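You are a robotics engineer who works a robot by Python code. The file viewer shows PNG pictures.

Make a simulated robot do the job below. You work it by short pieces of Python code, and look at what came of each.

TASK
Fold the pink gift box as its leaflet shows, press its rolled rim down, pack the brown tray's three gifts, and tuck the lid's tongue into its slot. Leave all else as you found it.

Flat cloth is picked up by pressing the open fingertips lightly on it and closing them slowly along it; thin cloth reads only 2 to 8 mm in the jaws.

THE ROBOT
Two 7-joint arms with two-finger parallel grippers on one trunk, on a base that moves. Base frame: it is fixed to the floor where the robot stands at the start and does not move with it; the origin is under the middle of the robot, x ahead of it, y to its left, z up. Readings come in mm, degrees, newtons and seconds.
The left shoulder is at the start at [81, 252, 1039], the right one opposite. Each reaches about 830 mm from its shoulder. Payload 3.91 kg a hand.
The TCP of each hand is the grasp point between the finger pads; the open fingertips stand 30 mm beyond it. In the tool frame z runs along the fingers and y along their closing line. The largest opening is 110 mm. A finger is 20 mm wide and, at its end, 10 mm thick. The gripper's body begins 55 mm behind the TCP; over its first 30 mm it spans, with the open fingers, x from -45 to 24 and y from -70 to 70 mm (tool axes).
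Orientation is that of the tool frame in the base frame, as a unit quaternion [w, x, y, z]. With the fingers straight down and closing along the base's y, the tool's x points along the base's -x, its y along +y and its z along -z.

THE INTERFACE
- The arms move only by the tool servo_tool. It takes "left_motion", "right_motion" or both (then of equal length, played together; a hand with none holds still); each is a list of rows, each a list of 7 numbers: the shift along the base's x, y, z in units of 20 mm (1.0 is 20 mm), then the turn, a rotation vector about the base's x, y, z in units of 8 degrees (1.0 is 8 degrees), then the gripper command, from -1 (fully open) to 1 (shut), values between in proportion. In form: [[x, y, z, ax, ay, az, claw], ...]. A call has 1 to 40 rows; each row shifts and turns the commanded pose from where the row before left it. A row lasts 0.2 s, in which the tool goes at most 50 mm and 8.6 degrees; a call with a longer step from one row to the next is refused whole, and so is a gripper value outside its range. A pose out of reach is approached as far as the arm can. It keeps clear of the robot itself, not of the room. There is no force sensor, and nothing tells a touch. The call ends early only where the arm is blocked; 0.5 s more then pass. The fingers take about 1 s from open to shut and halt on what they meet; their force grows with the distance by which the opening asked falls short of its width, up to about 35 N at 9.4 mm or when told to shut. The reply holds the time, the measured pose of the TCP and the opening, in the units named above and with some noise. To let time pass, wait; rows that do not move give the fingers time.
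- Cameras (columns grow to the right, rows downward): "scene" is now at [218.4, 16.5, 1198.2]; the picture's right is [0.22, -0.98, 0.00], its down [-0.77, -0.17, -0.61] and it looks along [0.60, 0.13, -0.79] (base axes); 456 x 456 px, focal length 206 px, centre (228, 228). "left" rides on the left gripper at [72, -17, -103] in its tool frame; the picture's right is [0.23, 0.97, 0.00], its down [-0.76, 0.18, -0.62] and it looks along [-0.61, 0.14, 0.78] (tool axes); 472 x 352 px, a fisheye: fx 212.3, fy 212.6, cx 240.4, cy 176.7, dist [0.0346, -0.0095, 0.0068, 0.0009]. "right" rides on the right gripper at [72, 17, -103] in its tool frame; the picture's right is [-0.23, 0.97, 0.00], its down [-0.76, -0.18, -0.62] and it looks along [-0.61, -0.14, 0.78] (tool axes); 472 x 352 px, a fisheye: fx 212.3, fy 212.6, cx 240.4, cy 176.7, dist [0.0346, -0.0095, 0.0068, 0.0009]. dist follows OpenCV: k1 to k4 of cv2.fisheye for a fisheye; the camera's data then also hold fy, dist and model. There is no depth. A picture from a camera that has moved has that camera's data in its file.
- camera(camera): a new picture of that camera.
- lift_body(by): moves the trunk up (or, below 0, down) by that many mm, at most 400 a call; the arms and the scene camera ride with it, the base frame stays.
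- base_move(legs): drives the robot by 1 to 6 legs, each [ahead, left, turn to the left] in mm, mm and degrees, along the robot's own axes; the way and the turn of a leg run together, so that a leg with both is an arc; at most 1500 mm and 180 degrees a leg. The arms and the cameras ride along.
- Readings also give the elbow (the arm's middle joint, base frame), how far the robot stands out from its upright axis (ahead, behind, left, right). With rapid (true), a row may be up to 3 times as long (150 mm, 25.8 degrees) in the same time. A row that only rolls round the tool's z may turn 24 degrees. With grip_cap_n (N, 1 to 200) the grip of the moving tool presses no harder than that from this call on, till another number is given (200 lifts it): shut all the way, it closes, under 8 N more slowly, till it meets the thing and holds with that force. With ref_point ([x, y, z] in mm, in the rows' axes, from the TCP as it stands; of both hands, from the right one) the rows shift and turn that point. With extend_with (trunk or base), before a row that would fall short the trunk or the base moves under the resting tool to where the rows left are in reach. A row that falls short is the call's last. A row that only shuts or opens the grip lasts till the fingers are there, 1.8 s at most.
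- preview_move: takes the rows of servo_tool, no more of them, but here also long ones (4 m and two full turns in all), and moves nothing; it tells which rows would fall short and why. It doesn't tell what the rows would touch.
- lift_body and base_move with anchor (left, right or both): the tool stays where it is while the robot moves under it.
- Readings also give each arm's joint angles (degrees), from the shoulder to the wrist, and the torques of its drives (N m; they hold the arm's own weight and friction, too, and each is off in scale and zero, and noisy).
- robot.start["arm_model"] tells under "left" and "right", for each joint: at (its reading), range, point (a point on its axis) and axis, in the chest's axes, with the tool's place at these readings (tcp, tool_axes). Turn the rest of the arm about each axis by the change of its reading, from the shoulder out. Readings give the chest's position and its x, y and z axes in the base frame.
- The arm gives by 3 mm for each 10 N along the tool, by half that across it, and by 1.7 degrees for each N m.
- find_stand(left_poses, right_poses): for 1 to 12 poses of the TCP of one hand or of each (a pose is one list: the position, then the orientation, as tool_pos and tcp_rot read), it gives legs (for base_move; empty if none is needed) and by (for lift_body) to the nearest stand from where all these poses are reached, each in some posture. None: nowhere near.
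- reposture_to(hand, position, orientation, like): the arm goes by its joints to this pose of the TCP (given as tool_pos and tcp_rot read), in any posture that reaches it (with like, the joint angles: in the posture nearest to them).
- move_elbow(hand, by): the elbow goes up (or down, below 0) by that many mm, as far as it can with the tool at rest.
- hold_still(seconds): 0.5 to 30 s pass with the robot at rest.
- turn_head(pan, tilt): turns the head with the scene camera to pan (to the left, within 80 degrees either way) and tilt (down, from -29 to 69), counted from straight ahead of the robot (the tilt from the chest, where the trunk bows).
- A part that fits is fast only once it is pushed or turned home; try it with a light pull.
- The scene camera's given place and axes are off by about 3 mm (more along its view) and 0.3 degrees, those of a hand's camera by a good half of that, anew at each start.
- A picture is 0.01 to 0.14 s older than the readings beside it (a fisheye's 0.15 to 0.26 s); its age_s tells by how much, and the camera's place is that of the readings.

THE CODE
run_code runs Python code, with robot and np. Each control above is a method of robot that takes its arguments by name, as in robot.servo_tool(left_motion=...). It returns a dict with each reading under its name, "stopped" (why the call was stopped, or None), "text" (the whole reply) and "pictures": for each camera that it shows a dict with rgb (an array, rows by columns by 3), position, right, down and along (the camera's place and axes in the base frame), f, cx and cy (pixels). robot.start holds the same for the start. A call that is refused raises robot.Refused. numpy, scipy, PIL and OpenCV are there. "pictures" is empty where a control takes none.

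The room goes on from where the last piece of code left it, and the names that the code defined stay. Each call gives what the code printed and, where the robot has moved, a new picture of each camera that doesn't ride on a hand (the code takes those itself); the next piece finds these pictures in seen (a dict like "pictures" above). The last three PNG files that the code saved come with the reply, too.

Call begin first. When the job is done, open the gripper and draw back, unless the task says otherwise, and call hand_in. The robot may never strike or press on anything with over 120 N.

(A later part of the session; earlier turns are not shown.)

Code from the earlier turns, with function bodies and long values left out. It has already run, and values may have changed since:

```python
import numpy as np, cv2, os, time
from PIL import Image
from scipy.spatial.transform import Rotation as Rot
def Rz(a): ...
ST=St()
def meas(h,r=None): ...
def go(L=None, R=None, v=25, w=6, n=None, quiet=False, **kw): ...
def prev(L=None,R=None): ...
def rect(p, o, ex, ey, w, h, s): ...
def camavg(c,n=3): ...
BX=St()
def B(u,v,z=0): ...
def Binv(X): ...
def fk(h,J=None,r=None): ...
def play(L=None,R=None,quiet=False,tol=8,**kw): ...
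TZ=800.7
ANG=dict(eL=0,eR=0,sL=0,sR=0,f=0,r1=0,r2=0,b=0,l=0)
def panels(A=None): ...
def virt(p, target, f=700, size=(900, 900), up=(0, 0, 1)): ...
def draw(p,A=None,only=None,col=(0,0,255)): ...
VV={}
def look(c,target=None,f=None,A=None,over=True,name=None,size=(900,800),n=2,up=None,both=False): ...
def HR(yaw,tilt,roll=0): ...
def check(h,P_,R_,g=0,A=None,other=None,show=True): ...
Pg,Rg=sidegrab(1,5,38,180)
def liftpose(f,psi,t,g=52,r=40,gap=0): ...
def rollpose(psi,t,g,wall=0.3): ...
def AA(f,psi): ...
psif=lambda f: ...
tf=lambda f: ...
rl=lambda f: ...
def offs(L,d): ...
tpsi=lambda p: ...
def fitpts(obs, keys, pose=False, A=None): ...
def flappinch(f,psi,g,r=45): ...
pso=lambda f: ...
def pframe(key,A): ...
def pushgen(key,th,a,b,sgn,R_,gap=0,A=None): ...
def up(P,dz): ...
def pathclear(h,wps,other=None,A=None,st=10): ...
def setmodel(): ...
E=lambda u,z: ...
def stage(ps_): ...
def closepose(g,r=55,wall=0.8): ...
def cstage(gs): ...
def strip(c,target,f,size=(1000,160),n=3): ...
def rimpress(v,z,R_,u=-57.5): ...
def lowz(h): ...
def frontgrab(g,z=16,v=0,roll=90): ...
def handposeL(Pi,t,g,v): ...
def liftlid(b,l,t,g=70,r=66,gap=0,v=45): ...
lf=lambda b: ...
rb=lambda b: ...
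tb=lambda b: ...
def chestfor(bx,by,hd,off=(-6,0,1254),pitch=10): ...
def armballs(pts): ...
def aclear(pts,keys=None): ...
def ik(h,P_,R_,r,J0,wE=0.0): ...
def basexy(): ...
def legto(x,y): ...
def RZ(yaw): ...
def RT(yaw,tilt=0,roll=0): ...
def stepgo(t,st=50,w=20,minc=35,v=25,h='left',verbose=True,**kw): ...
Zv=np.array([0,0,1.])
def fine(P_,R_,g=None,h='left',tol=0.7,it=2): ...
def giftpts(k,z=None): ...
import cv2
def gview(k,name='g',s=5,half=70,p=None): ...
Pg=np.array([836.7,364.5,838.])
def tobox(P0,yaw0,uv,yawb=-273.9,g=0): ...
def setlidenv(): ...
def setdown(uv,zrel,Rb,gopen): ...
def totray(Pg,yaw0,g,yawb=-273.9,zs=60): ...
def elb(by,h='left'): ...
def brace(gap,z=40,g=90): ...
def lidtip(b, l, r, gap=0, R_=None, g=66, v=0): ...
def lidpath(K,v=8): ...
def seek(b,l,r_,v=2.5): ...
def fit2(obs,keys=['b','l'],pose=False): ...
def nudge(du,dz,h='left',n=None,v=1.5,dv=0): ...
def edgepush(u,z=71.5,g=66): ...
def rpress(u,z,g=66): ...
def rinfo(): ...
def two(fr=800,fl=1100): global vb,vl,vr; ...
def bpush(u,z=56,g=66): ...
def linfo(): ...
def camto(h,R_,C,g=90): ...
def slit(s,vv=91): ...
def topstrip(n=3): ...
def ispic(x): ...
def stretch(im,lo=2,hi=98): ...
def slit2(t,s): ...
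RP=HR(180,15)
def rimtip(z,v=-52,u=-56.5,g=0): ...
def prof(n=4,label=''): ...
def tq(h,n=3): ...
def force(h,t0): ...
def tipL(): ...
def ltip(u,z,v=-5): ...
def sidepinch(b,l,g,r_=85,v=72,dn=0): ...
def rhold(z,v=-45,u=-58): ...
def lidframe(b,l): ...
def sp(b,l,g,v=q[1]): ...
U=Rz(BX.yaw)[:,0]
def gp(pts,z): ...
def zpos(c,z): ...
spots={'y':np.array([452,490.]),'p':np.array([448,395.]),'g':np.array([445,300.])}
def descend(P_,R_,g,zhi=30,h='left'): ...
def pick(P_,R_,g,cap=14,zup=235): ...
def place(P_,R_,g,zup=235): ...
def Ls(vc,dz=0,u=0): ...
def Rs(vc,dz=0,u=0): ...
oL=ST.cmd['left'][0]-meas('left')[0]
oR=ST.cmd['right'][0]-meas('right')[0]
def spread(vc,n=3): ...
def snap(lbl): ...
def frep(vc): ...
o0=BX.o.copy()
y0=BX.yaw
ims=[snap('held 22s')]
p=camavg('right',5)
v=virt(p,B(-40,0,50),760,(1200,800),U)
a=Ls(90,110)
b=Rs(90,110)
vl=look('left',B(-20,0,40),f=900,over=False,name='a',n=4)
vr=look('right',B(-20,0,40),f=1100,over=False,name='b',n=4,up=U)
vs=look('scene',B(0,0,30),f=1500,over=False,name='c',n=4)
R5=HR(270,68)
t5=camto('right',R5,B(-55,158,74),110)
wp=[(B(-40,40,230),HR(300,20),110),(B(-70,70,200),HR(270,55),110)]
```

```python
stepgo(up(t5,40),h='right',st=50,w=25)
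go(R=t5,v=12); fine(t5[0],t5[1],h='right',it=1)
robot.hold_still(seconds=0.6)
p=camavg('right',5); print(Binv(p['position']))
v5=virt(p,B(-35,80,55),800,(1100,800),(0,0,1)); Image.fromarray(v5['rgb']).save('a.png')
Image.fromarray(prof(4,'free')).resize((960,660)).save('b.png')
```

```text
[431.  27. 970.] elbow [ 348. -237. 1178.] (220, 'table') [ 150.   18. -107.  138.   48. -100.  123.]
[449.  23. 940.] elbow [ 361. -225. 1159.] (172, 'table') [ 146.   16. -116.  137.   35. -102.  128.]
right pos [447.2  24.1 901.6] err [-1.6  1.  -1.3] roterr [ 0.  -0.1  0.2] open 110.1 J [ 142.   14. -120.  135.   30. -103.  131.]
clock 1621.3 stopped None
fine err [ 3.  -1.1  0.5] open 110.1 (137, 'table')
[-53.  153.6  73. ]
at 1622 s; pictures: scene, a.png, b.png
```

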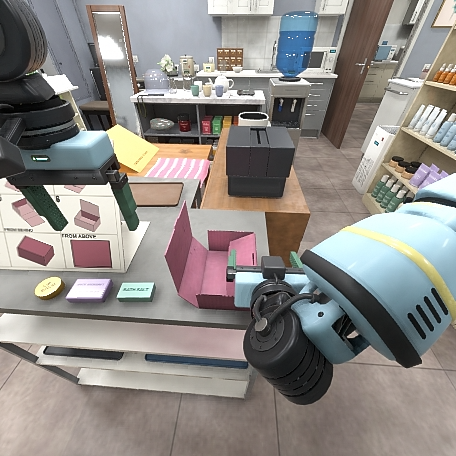

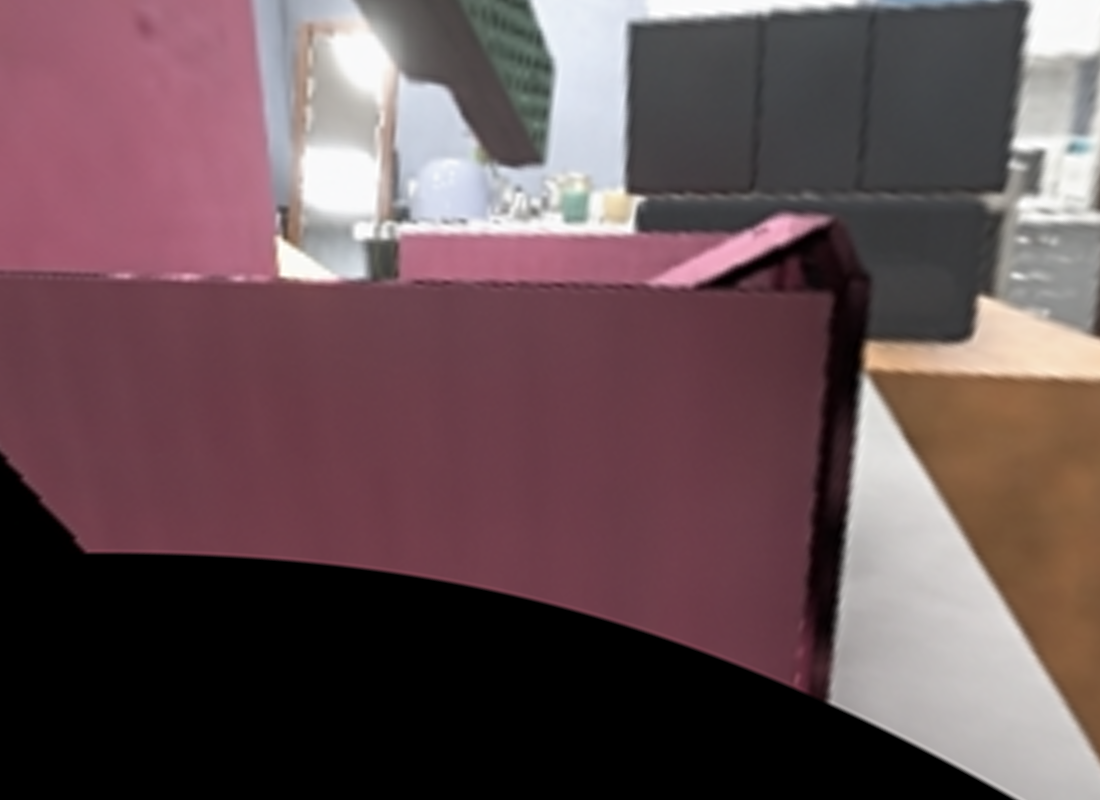

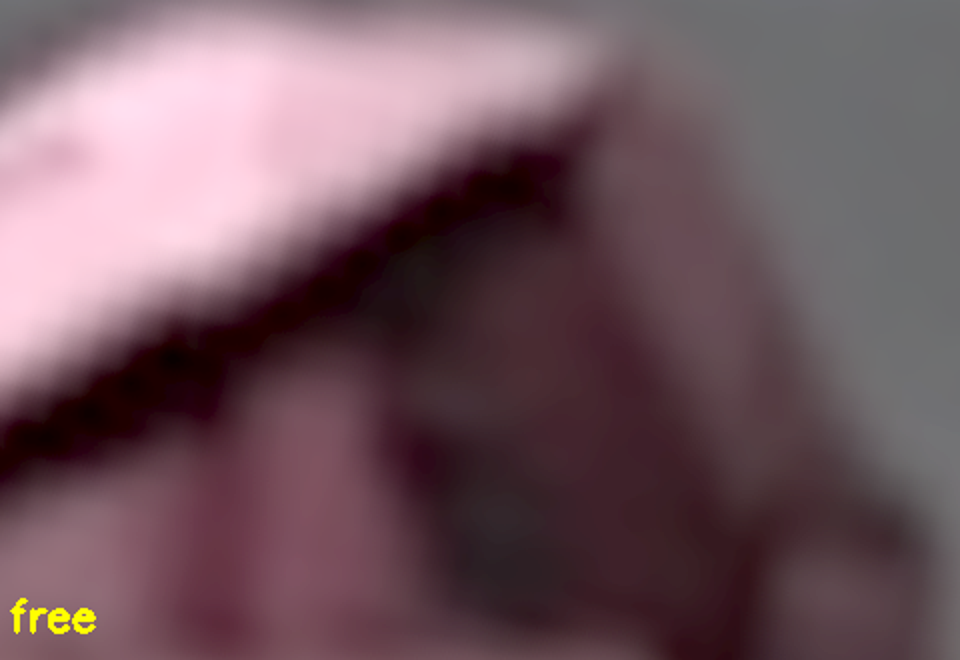

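```python
ANG.update(r1=27,r2=93)
P=np.array
obs=[(vr,P((184,348.)),'r2',1),(vr,P((766,300.)),'r2',2),(vr,P((787,556.)),'r2',3),(vr,P((246,194.)),'b',0),(vr,P((336,542.)),'slot',0),(vr,P((480,539.)),'slot',3),
     (vl,P((627,579.)),'r2',0),(vl,P((557,170.)),'r2',3),(vl,P((575,382.)),'slot',0),(vl,P((564,300.)),'slot',3),(vl,P((196,708.)),'sL',1),(vl,P((595,691.)),'sL',0),(vl,P((18,645.)),'b',1),
     (vs,P((258,657.)),'sL',1),(vs,P((640,678.)),'sL',0),(vs,P((108,572.)),'b',1),(v5,P((833,219.)),'r2',0),(v5,P((778,213.)),'r2',3)]
fitpts(obs,['r1','r2','f','b'],pose=True)
print(np.round(panels()['r2'],1), 'phi',180-ANG['r1']-ANG['r2']+90-ANG['f'])
Image.fromarray(np.hstack([draw(vr),draw(vl)])).save('a.png')
Image.fromarray(draw(v5)).save('b.png')
pl=camavg('left',4)
im=rect(pl,P([520,360,TZ+17.5]),P([0,-1.,0]),P([-1.,0,0]),140,150,5); Image.fromarray(im).save('c.png')
```

```text
{'r1': 49.3, 'r2': 70.4, 'f': 88.7, 'b': 56.3} [487.4  91.9  87. ] res mm [ 0.5  0.1 -2.2 -0.1 -1.6 -1.5 -0.9  1.5  0.2  0.1 -1.6  0.1 -0.1 -1.5 -0.5 -2.1  1.5 -1.   0.7 -0.6  4.3 -0.8 -0.7 -0.  -0.8 -2.3 -0.7  1.7 -3.2  0.9 -0.4
 -1.   0.1  1.7 -0.3  0.4]
[[-58.7  78.5  71.6]
 [  0.2  75.5  39.7]
 [  0.2 -75.5  39.7]
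 [-58.7 -78.5  71.6]] phi 61.61203145833511
at 1622 s; pictures: a.png, b.png, c.png
```

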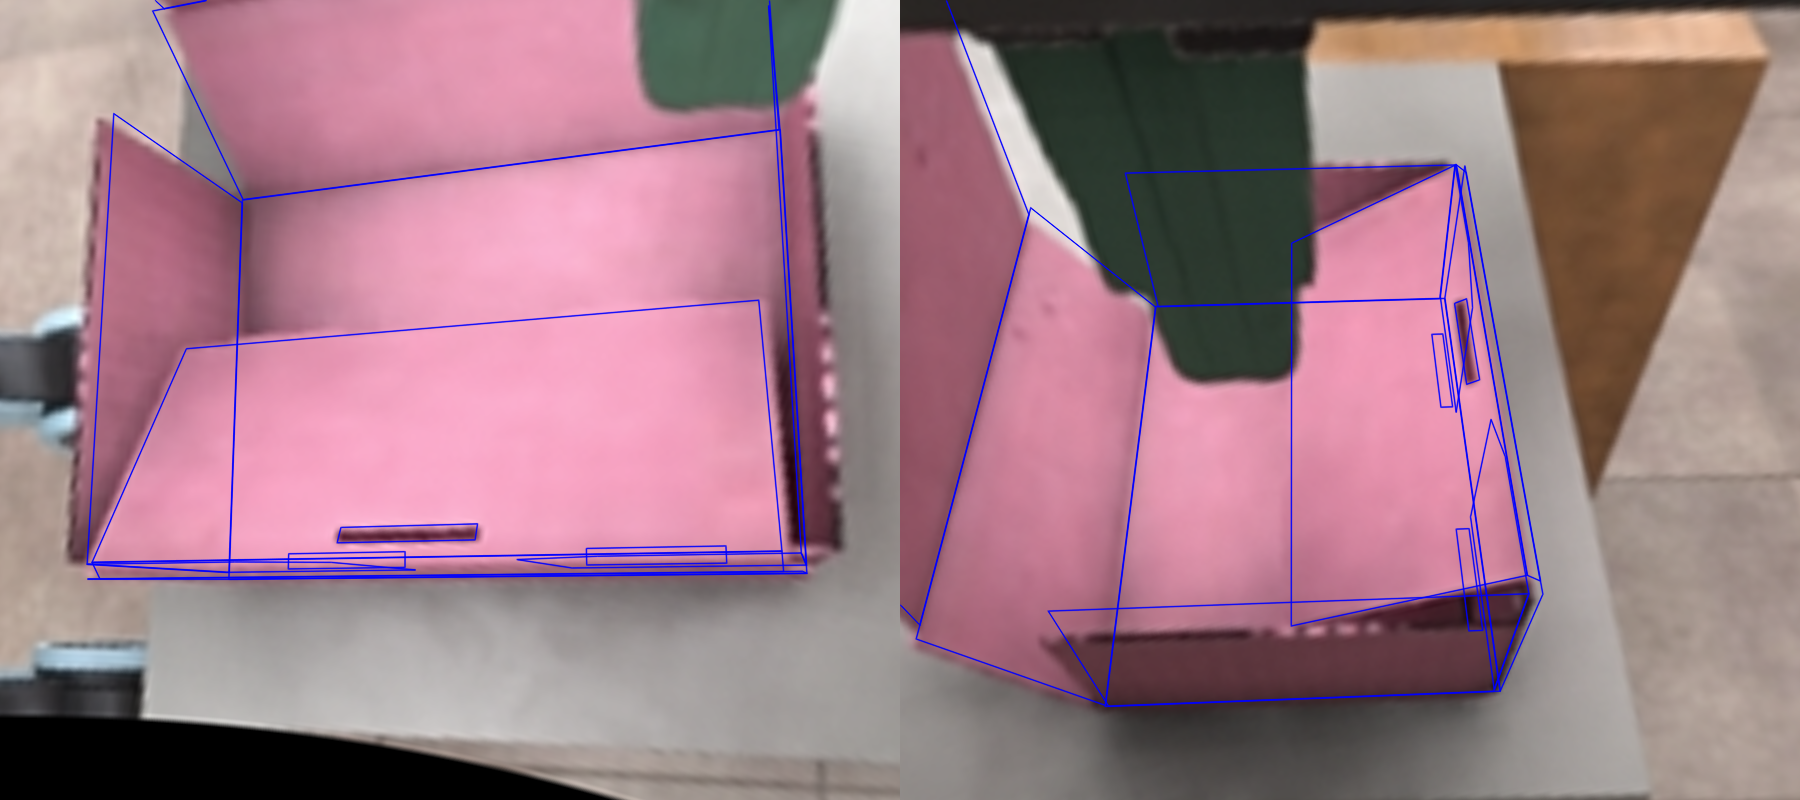

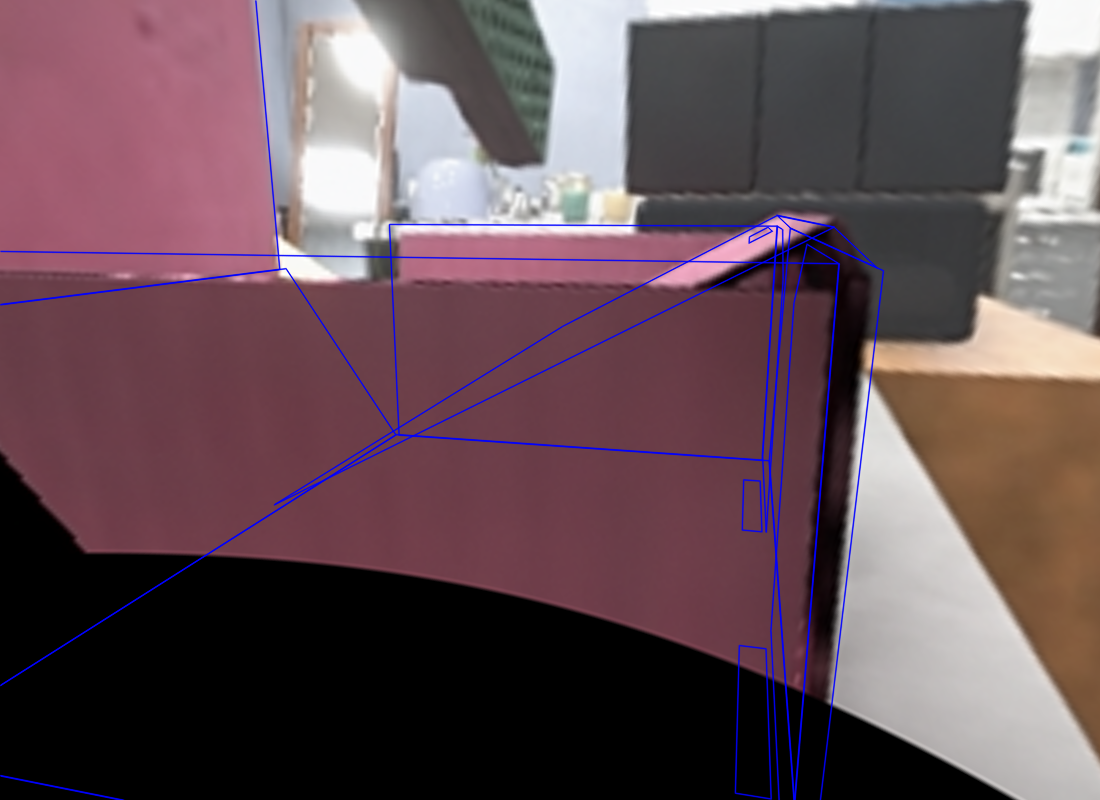

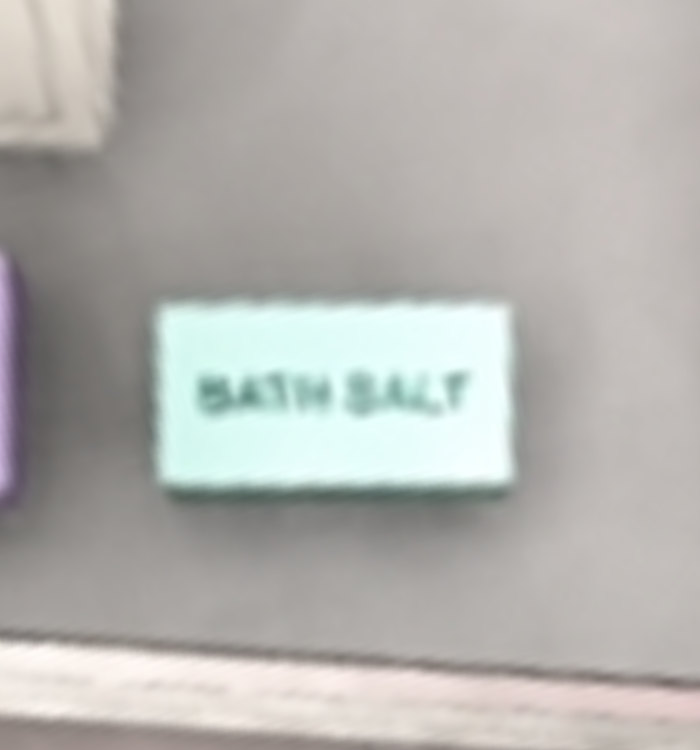

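```python
ANG.update(r1=28,r2=90.5,f=90,sL=85,sR=86)
print(np.round(panels()['r2'],1))
go(R=up(t5,50),v=15,quiet=True)
tR=(B(-190,60,200),R5,110); stepgo(tR,h='right',st=60)
Rg=RZ(90); Pg=np.array([441.5,312,TZ+34])
check('left',Pg,Rg,62)
stepgo((zpos(Pg,235),Rg,62),st=60,w=30)
go(L=(zpos(Pg,130),Rg,62),v=20); print(aclear(fk('left')[0]))
pl=camavg('left',4)
im=rect(pl,P([520,360,TZ+17.5]),P([0,-1.,0]),P([-1.,0,0]),140,150,5); Image.fromarray(im).save('c.png')
```

```text
[[-58.6  78.5  72.7]
 [  0.3  75.5  40.7]
 [  0.3 -75.5  40.7]
 [-58.6 -78.5  72.7]]
[438. -16. 967.] elbow [ 337. -271. 1178.] (200, 'table') [ 152.   24. -115.  144.   38. -100.  125.]
BAD None
left pos [ 435.9  290.6 1037.3] err [ 0.9 -1.4  1.6] roterr [-0.1  0.1 -0. ] open 100.1 J [ 144.   44.  -82.  108.  111. -105.   68.]
right pos [438.  -19.5 969.2] err [ 10.   35.9 -15.6] roterr [-0.  0.  0.] open 110.1 J [ 152.   25. -115.  144.   37. -100.  125.]
clock 1624.9 stopped None
Traceback (most recent call last):
  File "code194", line 4, in <module>
    tR=(B(-190,60,200),R5,110); stepgo(tR,h='right',st=60)
                                ~~~~~~^^^^^^^^^^^^^^^^^^^^
  File "code101", line 4, in stepgo
    go(**{'L' if h=='left' else 'R':(P_,R_,g)},quiet=True,v=v,w=7,**kw)
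    ~~^^^^^^^^^^^^^^^^^^^^^^^^^^^^^^^^^^^^^^^^^^^^^^^^^^^^^^^^^^^^^^^^^
  File "code3", line 65, in go
    return play(WL if Ls else None,WR if Rs else None,quiet=quiet,**kw)
  File "code16", line 25, in play
    raise Short()
Short
at 1625 s; pictures: scene
```

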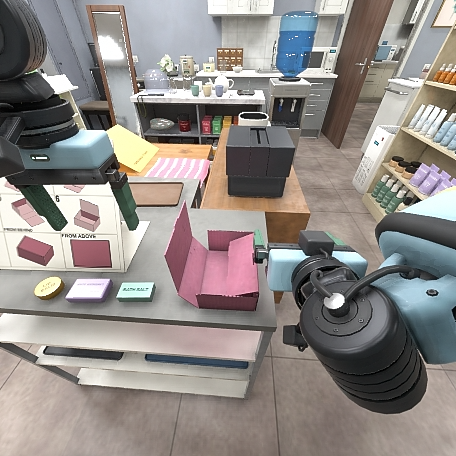

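```python
tR=(B(-200,0,180),R5,110); stepgo(tR,h='right',st=60)
Rg=RZ(90); Pg=np.array([441.5,312,TZ+34])
check('left',Pg,Rg,62)
stepgo((zpos(Pg,235),Rg,62),st=60,w=30)
go(L=(zpos(Pg,130),Rg,62),v=20); print(aclear(fk('left')[0]))
pl=camavg('left',4)
im=rect(pl,P([520,360,TZ+17.5]),P([0,-1.,0]),P([-1.,0,0]),140,150,5); Image.fromarray(im).save('c.png')
```

```text
BAD None
left pos [ 435.9  291.  1037.2] err [ 0.9 -1.   1.5] roterr [-0.1  0.1 -0. ] open 100.1 J [ 144.   44.  -82.  108.  111. -105.   68.]
right pos [445.  -29.  972.5] err [-12.5  34.6  -2.5] roterr [ 0.  -0.2  0.2] open 110.1 J [ 152.   28. -116.  144.   36.  -98.  123.]
clock 1625.6 stopped None
Traceback (most recent call last):
  File "code195", line 1, in <module>
    tR=(B(-200,0,180),R5,110); stepgo(tR,h='right',st=60)
                               ~~~~~~^^^^^^^^^^^^^^^^^^^^
  File "code101", line 4, in stepgo
    go(**{'L' if h=='left' else 'R':(P_,R_,g)},quiet=True,v=v,w=7,**kw)
    ~~^^^^^^^^^^^^^^^^^^^^^^^^^^^^^^^^^^^^^^^^^^^^^^^^^^^^^^^^^^^^^^^^^
  File "code3", line 65, in go
    return play(WL if Ls else None,WR if Rs else None,quiet=quiet,**kw)
  File "code16", line 25, in play
    raise Short()
Short
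at 1626 s; pictures: scene
```

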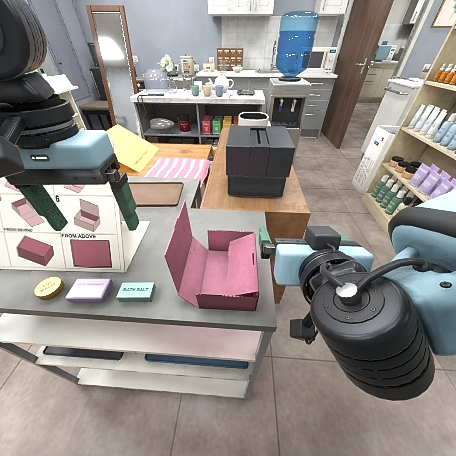

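```python
for q in([500,-29,985],[505,-100,985]):
    t=(P(q,float),R5,110); check('right',*t); stepgo(t,h='right',st=60)
tR=t
Rg=RZ(90); Pg=np.array([441.5,312,TZ+34])
check('left',Pg,Rg,62)
stepgo((zpos(Pg,235),Rg,62),st=60,w=30)
go(L=(zpos(Pg,130),Rg,62),v=20); print(aclear(fk('left')[0]))
pl=camavg('left',4)
im=rect(pl,P([520,360,TZ+17.5]),P([0,-1.,0]),P([-1.,0,0]),140,150,5); Image.fromarray(im).save('c.png')
```

```text
tip:table 163.8 [] | fing:table 175.0 [] | body:table 181.7 [] | cam:table 122.4 [] | wrist:table 191.2 []
[499. -29. 983.] elbow [ 326. -308. 1167.] (198, 'table') [ 150.   31. -114.  134.   34.  -90.  114.]
tip:table 165.3 [] | fing:table 176.0 [] | body:table 182.9 [] | cam:table 133.2 [] | wrist:table 207.3 []
[502. -64. 984.] elbow [ 307. -347. 1155.] (202, 'table') [ 149.   39. -115.  137.   31.  -87.  110.]
[ 505. -100.  985.] elbow [ 283. -387. 1129.] (211, 'table') [ 148.   48. -112.  139.   29.  -84.  103.]
tip:table 4.0 [] | fing:leaf 30.7 [] | body:leaf 33.4 [] | cam:leaf 115.6 [('l', 15.2)] | wrist:leaf 89.2 []
[ 439.  299. 1036.] elbow [ 296.  557. 1137.] (201, 'leaf') [ 145.   45.  -84.  107.  112. -105.   97.]
[ 441.  304. 1036.] elbow [ 289.  560. 1145.] (203, 'leaf') [ 148.   46.  -88.  107.  113. -103.  125.]
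[ 442.  311. 1037.] elbow [ 281.  566. 1152.] (201, 'leaf') [ 150.   46.  -91.  107.  113. -102.  153.]
left pos [443.9 310.4 931.4] err [ 2.4 -1.6  0.7] roterr [-0.2  0.2  0. ] open 62.1 J [141.  49. -97. 115. 103. -91. 155.]
clock 1634.0 stopped None
(145, 'leaf')
at 1634 s; pictures: scene, c.png
```

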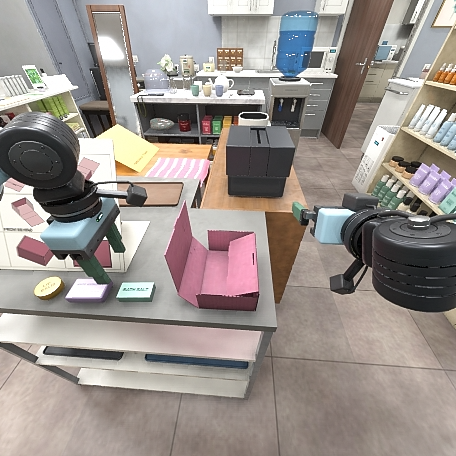

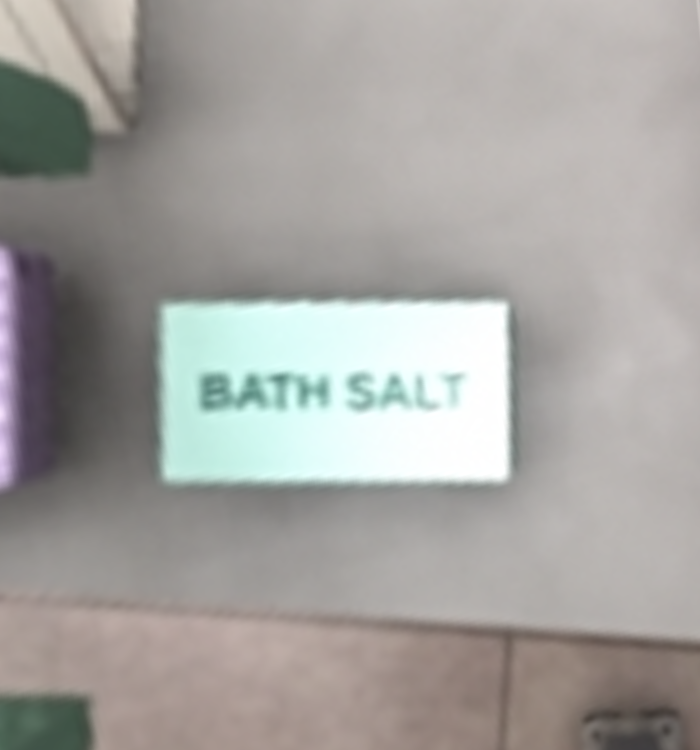

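```python
for z in(110,80,55,34): check('left',zpos(Pg,z),Rg,62)
print(robot.start['arm_model']['left'].keys() if isinstance(robot.start['arm_model']['left'],dict) else '')
zg=pick(Pg,Rg,62); print(zg)
pl=camavg('left',3); Image.fromarray(pl['rgb']).resize((944,704)).save('a.png')
# gift in tool frame
gp=np.array([[312-327.6,zg],[312-258,zg],[312-258,zg-17.5],[312-327.6,zg-17.5]])  # (x_tool,z_tool)
def giftpoly(u,z,tilt):
    R_=HR(0,tilt); Rb=Rz(BX.yaw).T@R_
    return np.array([[u,z]+(Rb@[x,0,zz])[[0,2]] for x,zz in gp])
def segd(A_,a,b):
    pts=np.vstack([A_[i]+(A_[(i+1)%4]-A_[i])*s for i in range(4) for s in np.linspace(0,1,30)])
    d=b-a; t=np.clip((pts-a)@d/(d@d),0,1); return np.linalg.norm(pts-a-t[:,None]*d,axis=1).min()-0.8
PN=panels()
fl=PN['r2'][:2][:,[0,2]]; fl[1]+= (fl[1]-fl[0])/67*1.7
bk=PN['b'][:2][:,[0,2]]; ld=PN['l'][:2][:,[0,2]]
def rep(u,z,t):
    G=giftpoly(u,z,t); print((u,z,t),'flap',round(segd(G,*fl),1),'back',round(segd(G,*bk),1),'lid',round(segd(G,*ld),1),'floor',round(G[:,1].min()-1.6,1),np.round(G[1]))
for k in[(35,140,20),(38,100,20),(42,75,20),(42,62,20),(38,58,20),(30,52,15),(24,44,7),(21,40,0)]: rep(*k)
print(np.round(Rz(BX.yaw).T@HR(0,20),2))
```

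```text
tip:leaf 54.6 [] | fing:leaf 65.6 [] | body:leaf 71.4 [] | cam:leaf 149.2 [] | wrist:leaf 126.7 []
tip:leaf 40.7 [] | fing:leaf 51.3 [] | body:leaf 56.4 [] | cam:leaf 136.0 [('l', 18.6)] | wrist:leaf 111.9 []
tip:table 25.0 [] | fing:leaf 39.7 [] | body:leaf 43.9 [] | cam:leaf 124.8 [('l', 15.3)] | wrist:leaf 99.6 []
tip:table 4.0 [] | fing:leaf 30.7 [] | body:leaf 33.4 [] | cam:leaf 115.6 [('l', 15.2)] | wrist:leaf 89.2 []
dict_keys(['at', 'range', 'point', 'axis', 'slides', 'tcp', 'tool_axes'])
at [-0.4  1.1  0.8]
grip 35.3 z 34.69999999999993
held 35.3
34.69999999999993
(35, 140, 20) flap 39.6 back 65.8 lid 32.2 floor 87.3 [-4. 89.]
(38, 100, 20) flap 5.8 back 33.7 lid 28.7 floor 47.3 [-1. 49.]
(42, 75, 20) flap -0.8 back 16.5 lid 25.4 floor 22.3 [ 3. 24.]
(42, 62, 20) flap 9.5 back 9.2 lid 29.7 floor 9.3 [ 3. 11.]
(38, 58, 20) flap 11.8 back 10.3 lid 34.9 floor 5.3 [-1.  7.]
(30, 52, 15) flap 12.0 back 14.5 lid 46.0 floor 2.9 [-13.   5.]
(24, 44, 7) flap 15.1 back 16.9 lid 57.4 floor 1.4 [-25.   3.]
(21, 40, 0) flap 16.4 back 21.0 lid 64.6 floor 3.7 [-33.   5.]
[[-0.9  0.   0.3]
 [ 0.   1.  -0. ]
 [-0.3  0.  -0.9]]
at 1644 s; pictures: scene, a.png
```

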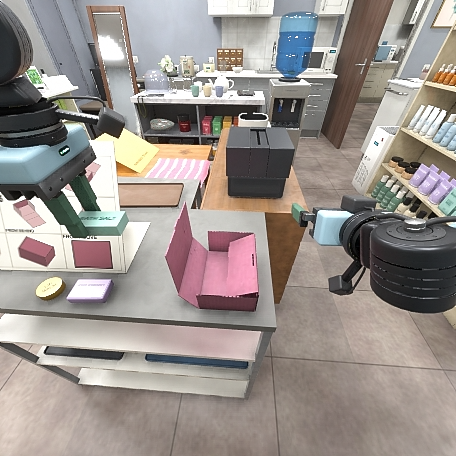

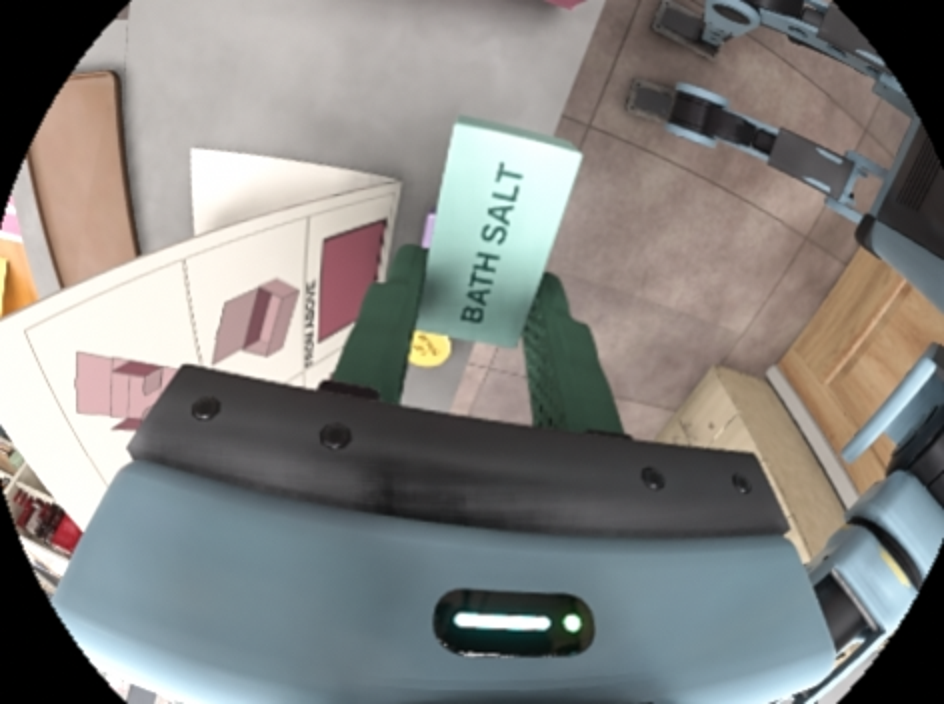

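```python
K=[(40,150,25),(46,110,25),(50,88,25),(50,78,25),(47,69,25),(38,61,20),(30,54,15),(24,46,7),(21,41,0)]
for k in K:
    rep(*k); check('left',B(k[0],0,k[1]),HR(0,k[2]),35)
wps=[(zpos(B(21,0),250),HR(0,0),0),(B(30,0,230),HR(0,25),0)]+[(B(k[0],0,k[1]),HR(0,k[2]),0) for k in K]
print(robot.start['arm_model']['left']['range'])
```

```text
(40, 150, 25) flap 50.1 back 73.8 lid 25.1 floor 94.1 [ 6. 96.]
tip:table 118.6 [] | fing:table 145.8 [] | body:table 189.3 [] | cam:table 193.1 [] | wrist:table 233.6 []
(46, 110, 25) flap 17.9 back 35.2 lid 18.6 floor 54.1 [12. 56.]
tip:table 78.6 [('l', 25.6)] | fing:table 105.8 [] | body:table 149.3 [] | cam:table 153.1 [] | wrist:table 193.6 []
(50, 88, 25) flap 9.2 back 16.5 lid 14.3 floor 32.1 [16. 34.]
tip:table 56.6 [('l', 21.3), ('b', 23.3)] | fing:table 83.8 [] | body:table 127.3 [('l', 26.7)] | cam:table 131.1 [] | wrist:table 171.6 []
(50, 78, 25) flap 5.8 back 10.9 lid 14.3 floor 22.1 [16. 24.]
tip:table 46.6 [('b', 17.7), ('l', 21.2)] | fing:table 73.8 [] | body:table 117.3 [('l', 26.6)] | cam:table 121.1 [] | wrist:table 161.6 []
(47, 69, 25) flap 9.2 back 8.4 lid 19.9 floor 13.1 [13. 15.]
tip:table 37.6 [('b', 15.2), ('l', 25.6)] | fing:table 64.8 [] | body:table 108.3 [('l', 29.5)] | cam:table 112.1 [] | wrist:table 152.6 []
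(38, 61, 20) flap 9.0 back 12.0 lid 33.8 floor 8.3 [-1. 10.]
tip:table 29.4 [('b', 19.0), ('base', 27.6)] | fing:table 57.6 [] | body:table 104.1 [] | cam:table 115.9 [] | wrist:table 151.4 []
(30, 54, 15) flap 10.1 back 15.6 lid 45.4 floor 4.9 [-13.   7.]
tip:table 22.4 [('base', 20.6), ('r2', 21.2)] | fing:table 51.4 [('r2', 21.8)] | body:table 100.7 [] | cam:table 120.3 [] | wrist:table 150.4 []
(24, 46, 7) flap 13.1 back 18.1 lid 56.6 floor 3.4 [-25.   5.]
tip:table 15.0 [('base', 13.2), ('r2', 13.3)] | fing:table 44.8 [('r2', 13.5)] | body:table 97.5 [] | cam:table 129.4 [] | wrist:table 150.5 []
(21, 41, 0) flap 15.4 back 21.3 lid 64.2 floor 4.7 [-33.   6.]
tip:table 11.0 [('base', 9.2), ('r2', 9.8)] | fing:table 41.0 [('r2', 9.8)] | body:table 96.0 [('l', 27.5)] | cam:table 138.0 [] | wrist:table 151.0 []
[[-66.0, 170.0], [-23.0, 147.0], [-147.0, 147.0], [2.0, 144.0], [-164.0, 164.0], [-115.0, 115.0], [-172.0, 172.0]]
at 1644 s; pictures: none, as the robot has not moved
```

```python
wps[0]=(zpos(B(21,0),240),HR(0,0),0); wps[1]=(B(30,0,230),HR(0,25),0)
r=prev(L=wps)
if 'short' not in r['text'] or 'none' in r['text'].lower()[:200]:
    pass
```

```text
every row is in reach
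at 1644 s; pictures: scene
```

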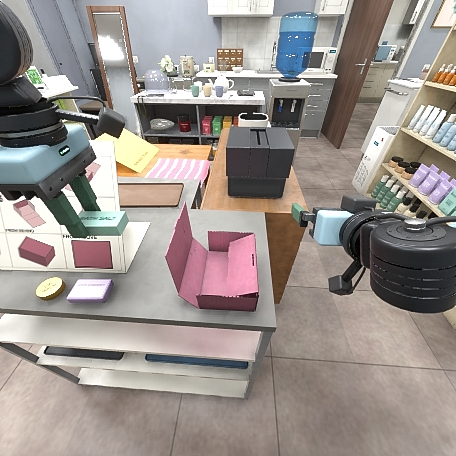

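```python
stepgo(wps[0],st=70); stepgo(wps[1],st=70,w=25)
go(L=wps[2],v=20,quiet=True); go(L=wps[3],v=12)
off=ST.cmd['left'][0]-meas('left')[0]; print(off, aclear(fk('left')[0]))
vs=look('scene',B(0,0,40),f=1500,over=False,name='a',n=3)
vr=look('right',B(0,0,40),f=1000,over=False,name='b',n=3)
```

```text
[ 459.  243. 1038.] elbow [ 317.  511. 1165.] (188, 'leaf') [149.  35. -91. 101. 113. -99. 157.]
[ 473.  177. 1040.] elbow [ 344.  451. 1176.] (184, 'leaf') [148.  24. -91.  92. 113. -98. 158.]
[ 489.  112. 1042.] elbow [ 359.  386. 1179.] (192, 'leaf') [147.  13. -91.  81. 112. -98. 157.]
[ 489.  120. 1032.] elbow [ 347.  317. 1203.] (230, 'leaf') [ 153.    0. -104.   73.  111. -110.  154.]
left pos [489.9 136.5 911.1] err [ 0.1 -1.4  0.4] roterr [-0.1 -0.2 -0.1] open 35.3 J [ 144.    4. -110.   83.  105.  -99.  161.]
clock 1651.9 stopped None
[-0.1  1.4 -0.4] (174, 'leaf')
at 1652 s; pictures: scene, a.png, b.png
```

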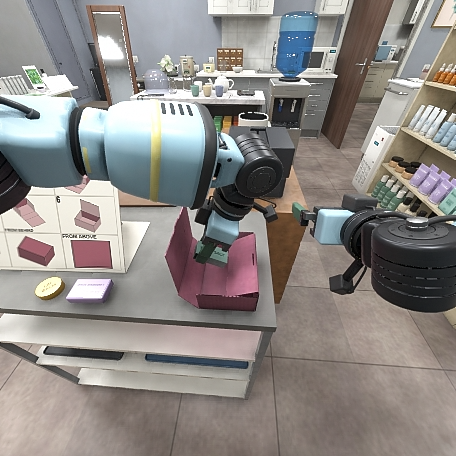

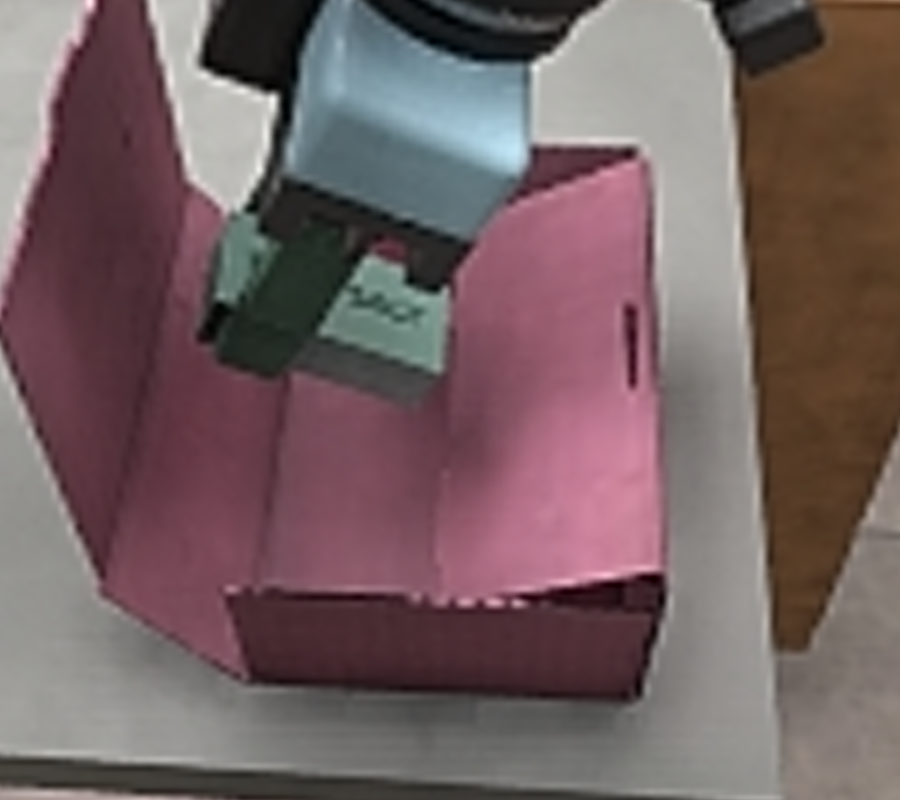

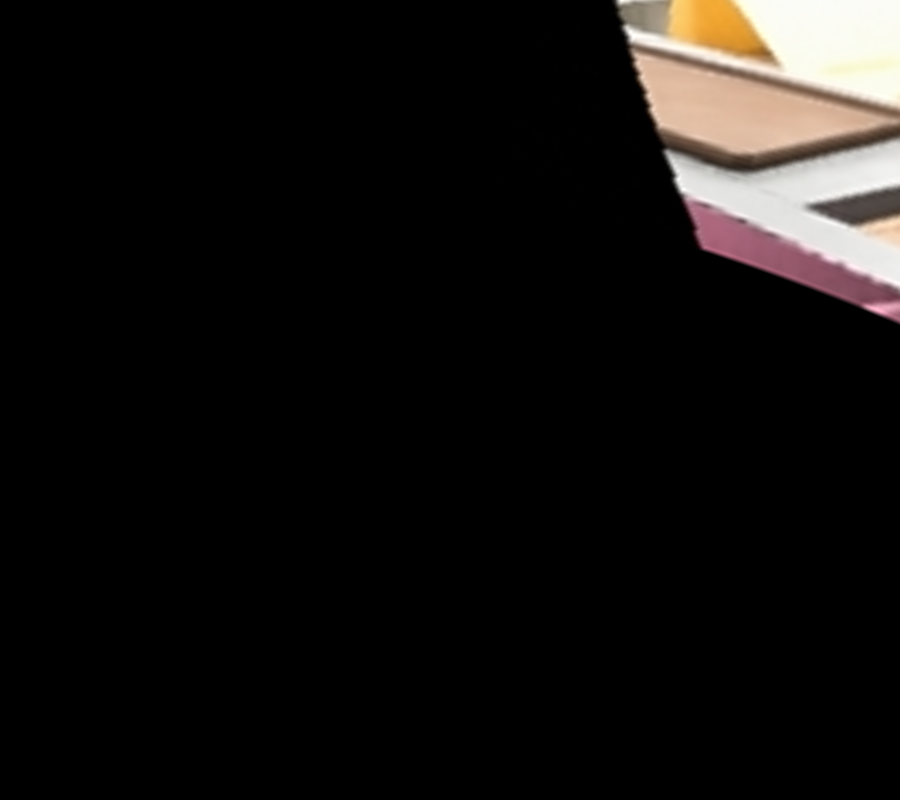

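```python
go(L=[(w[0]+off,w[1],0) for w in wps[4:7]],v=8,quiet=True)
a=look('scene',B(0,0,40),f=1500,over=False,name='a',n=2)
go(L=[(w[0]+off,w[1],0) for w in wps[7:]],v=6,w=3)
off=ST.cmd['left'][0]-meas('left')[0]
go(L=(B(21,0,zg+1.9)+off,HR(0,0),0),n=3); print(Binv(meas('left')[0]))
b=look('scene',B(0,0,40),f=1500,over=False,name='b',n=2)
```

```text
left pos [488.4 113.7 842. ] err [ 0.  -0.6  0.7] roterr [-0.1  0.1 -0. ] open 35.3 J [ 133.   14. -106.   91.  100.  -76.  162.]
clock 1656.1 stopped None
left pos [490.2 111.4 837. ] err [ 1.7 -2.1  0.4] roterr [-0.  0. -0.] open 35.3 J [ 133.   13. -106.   90.  100.  -76.  162.]
clock 1657.1 stopped None
[19.6 -1.8 36.3]
at 1657 s; pictures: scene, a.png, b.png
```

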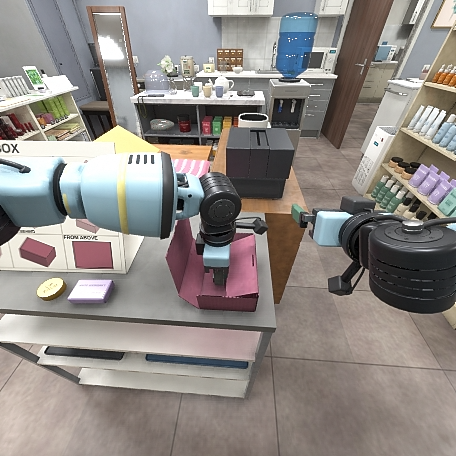

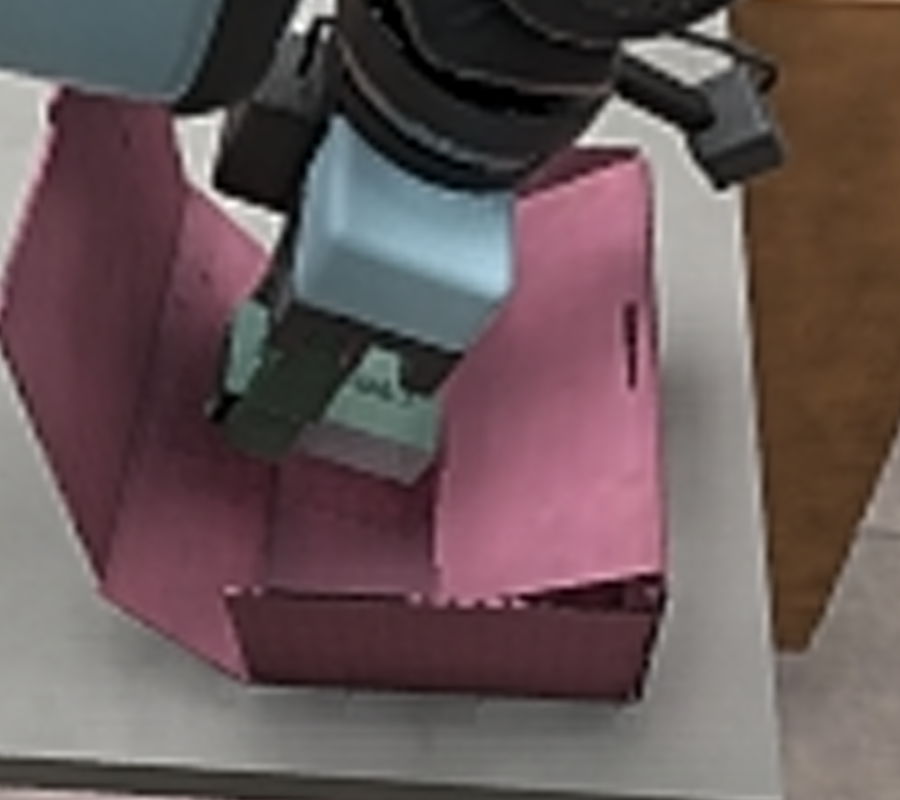

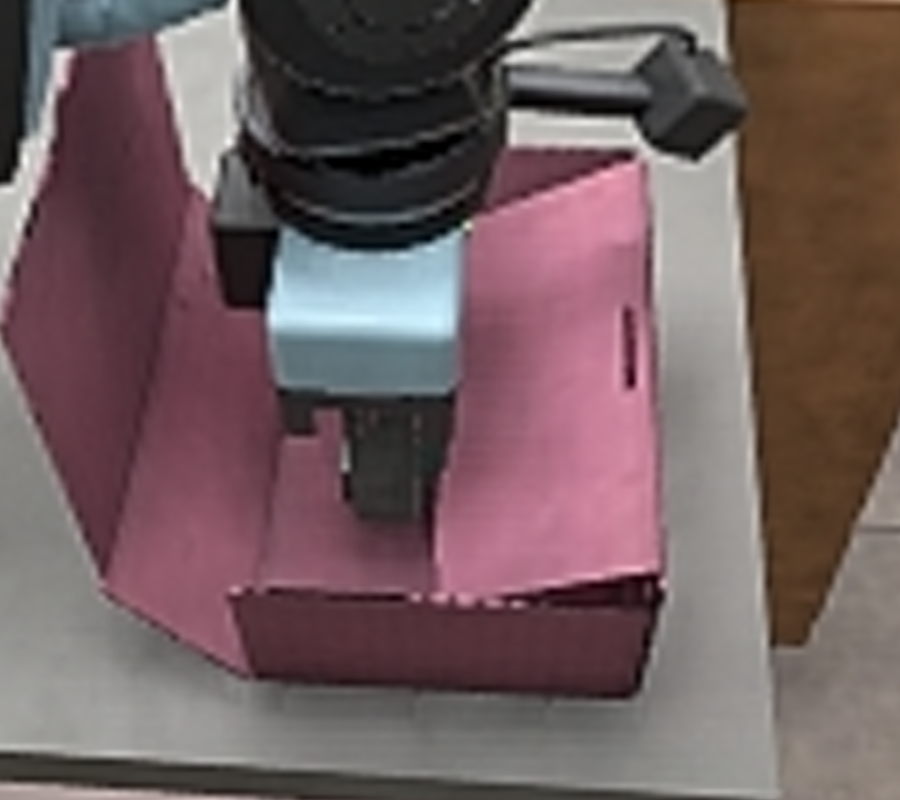

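```python
c=ST.cmd['left']; play(L=[(c[0],c[1],55)]*3,quiet=True)
go(L=(c[0]+45*Zv,c[1],55),v=10,quiet=True)
a=look('left',B(0,0,20),f=700,over=False,name='a',n=3,up=U)
go(L=(zpos(B(10,0),240),c[1],55),v=25,quiet=True)
print(np.round(Rz(BX.yaw).T@RP,2))
stepgo((zpos(B(-40,-10),250),HR(-60,0),55),st=70,w=30)
stepgo((zpos(B(-50,-30),230),HR(-120,0),0),st=70,w=30)
t=rimtip(130,v=-45); check('left',*t); stepgo(t,st=70,w=30)
for z in (75,68): check('left',*rimtip(z,v=-45),other=t5)
b=look('left',B(-20,0,30),f=800,over=True,name='b',n=3,up=U)
```

```text
[[ 1.  -0.  -0.3]
 [-0.  -1.   0. ]
 [-0.3  0.  -1. ]]
[ 491.   83. 1044.] elbow [ 360.  356. 1178.] (203, 'leaf') [148.   7. -91.  75. 113. -98. 136.]
[ 492.   68. 1047.] elbow [ 363.  338. 1175.] (210, 'leaf') [ 147.    4.  -89.   72.  112. -100.  117.]
[ 495.   49. 1050.] elbow [ 365.  318. 1169.] (218, 'leaf') [ 145.    1.  -86.   67.  109. -102.   96.]
[ 504.   43. 1041.] elbow [ 367.  309. 1156.] (211, 'leaf') [ 143.   -1.  -85.   64.  106. -103.   65.]
[ 516.   38. 1030.] elbow [ 370.  299. 1146.] (207, 'leaf') [ 141.   -3.  -84.   61.  104. -103.   34.]
tip:table 127.4 [] | fing:table 156.4 [] | body:table 205.6 [] | cam:leaf 181.4 [] | wrist:leaf 218.9 []
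[ 520.   40. 1007.] elbow [ 379.  324. 1123.] (181, 'leaf') [137.   2. -82.  68. 100. -98.  15.]
[526.  40. 984.] elbow [ 384.  341. 1101.] (157, 'leaf') [133.   5. -80.  72.  98. -93.  -5.]
[530.  40. 958.] elbow [ 387.  354. 1078.] (132, 'leaf') [128.   7. -79.  73.  98. -89. -26.]
tip:table 72.4 [('r1', 2.0), ('r2', 2.0)] | fing:table 101.4 [] | body:table 150.6 [] | cam:leaf 169.6 [('l', 14.6)] | wrist:table 200.4 [] | other 39.6
tip:table 65.4 [('eR', -0.9), ('r2', -0.9)] | fing:table 94.4 [('r1', 25.1), ('r2', 25.1)] | body:table 143.6 [] | cam:table 163.2 [('l', 12.8)] | wrist:table 193.4 [] | other 33.2
at 1670 s; pictures: scene, a.png, b.png
```

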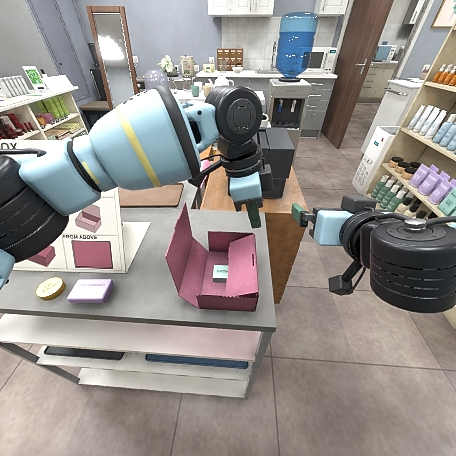

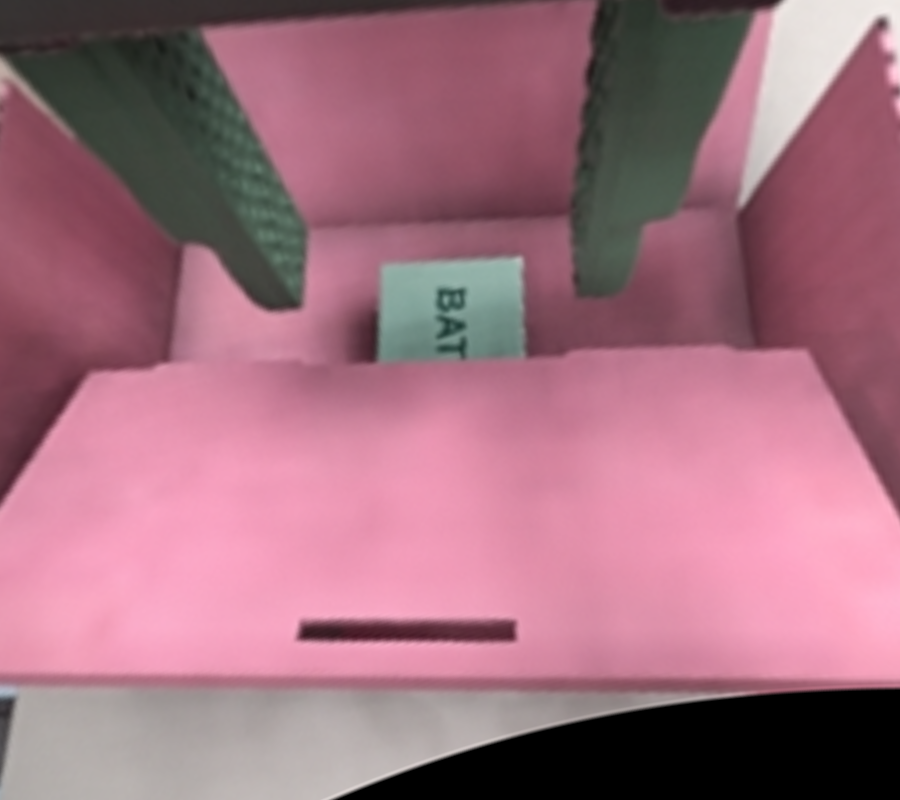

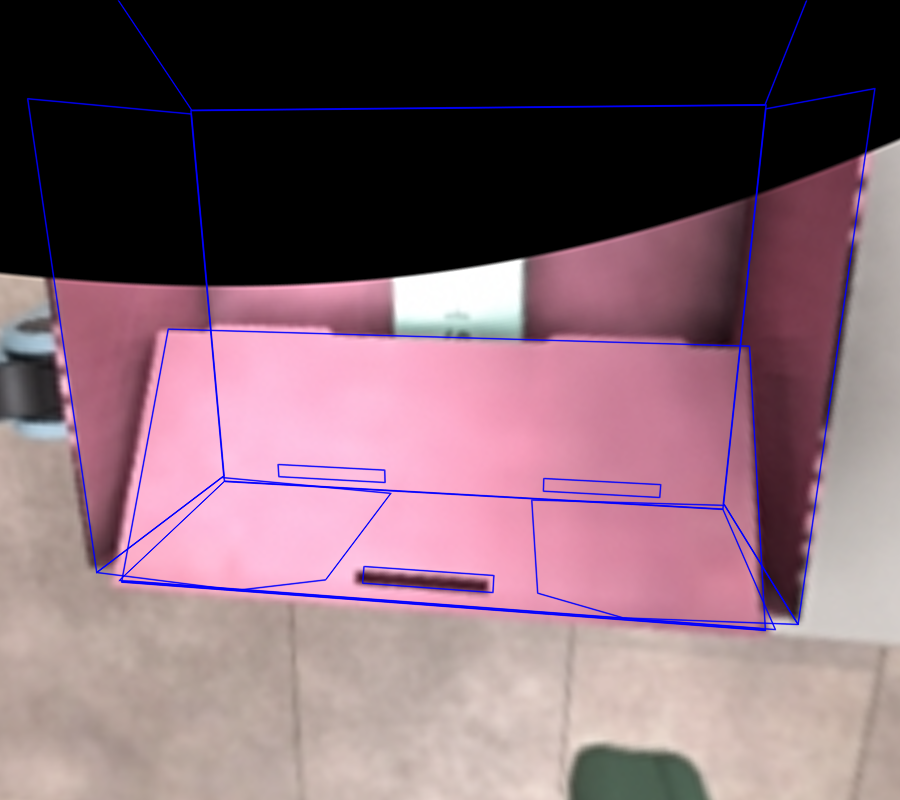

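```python
t5=camto('right',R5,B(-55,158,74),110)
for t in [(P([440,-10,975.]),R5,110),up(t5,45),t5]:
    check('right',*t,other=tuple(ST.cmd['left']))
go(L=rimtip(100,v=-48,u=-58),v=15,quiet=True)
for t in [(P([470,-50,975.]),R5,110),(P([448,10,960.]),R5,110),up(t5,30)]:
    check('right',*t,other=tuple(ST.cmd['left'])); stepgo(t,h='right',st=60)
go(R=t5,v=10,quiet=True)
go(L=rimtip(82,v=-48,u=-58),v=8,quiet=True)
EL=rimtip(82,v=-48,u=-58)[0]-meas('left')[0]; print(EL)
t=rimtip(78,v=-48,u=-58); go(L=(t[0]+EL,t[1],0),n=3,quiet=True); robot.hold_still(seconds=0.5)
TL=tq('left',5); print(Binv(meas('left')[0]+30*meas('left')[1][:,2]))
def pv(lbl,n=3):
    p=camavg('right',n); v=virt(p,B(-52,80,68),1500,(600,400),(0,0,1)); g=v['rgb'].astype(np.float32)
    e=np.ascontiguousarray(np.clip(255*(g/230)**0.7,0,255).astype(np.uint8)); cv2.putText(e,lbl,(5,390),0,0.7,(255,255,0),2); return e
def tipb(h='left'):
    p_,R_,_=meas(h); return np.round(Binv(p_+30*R_[:,2]),1)
Image.fromarray(pv('78')).save('a.png')
```

```text
tip:table 153.8 [] | fing:table 165.0 [] | body:table 171.7 [] | cam:table 127.5 [] | wrist:table 186.3 [] | other 32.2
tip:table 126.7 [] | fing:table 137.9 [] | body:table 144.6 [] | cam:table 101.1 [] | wrist:table 158.5 [] | other 42.8
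tip:table 81.7 [('r2', 26.7)] | fing:table 92.9 [] | body:table 99.6 [] | cam:table 67.6 [] | wrist:table 115.6 [] | other 56.0
tip:table 153.8 [] | fing:table 165.0 [] | body:table 171.7 [] | cam:table 116.0 [] | wrist:table 184.8 [] | other 14.4
[487. -76. 979.] elbow [ 303. -363. 1131.] (203, 'table') [ 144.   42. -111.  140.   29.  -91.  107.]
[470. -50. 972.] elbow [ 324. -335. 1130.] (197, 'table') [ 142.   37. -109.  142.   30.  -97.  111.]
tip:table 138.8 [] | fing:table 150.0 [] | body:table 156.7 [] | cam:table 111.2 [] | wrist:table 170.1 [] | other 12.6
[457. -19. 965.] elbow [ 346. -299. 1123.] (190, 'table') [ 140.   30. -107.  141.   31. -102.  114.]
[447.  11. 957.] elbow [ 363. -261. 1115.] (186, 'table') [ 137.   23. -106.  139.   32. -107.  116.]
tip:table 111.7 [] | fing:table 122.9 [] | body:table 129.6 [] | cam:table 88.8 [] | wrist:table 144.1 [] | other 36.4
[449.  22. 929.] elbow [ 372. -244. 1095.] (158, 'table') [ 134.   20. -108.  137.   28. -108.  118.]
[-0.9  2.5  1.4]
[-56.8 -47.1  79.8]
at 1679 s; pictures: scene, a.png
```

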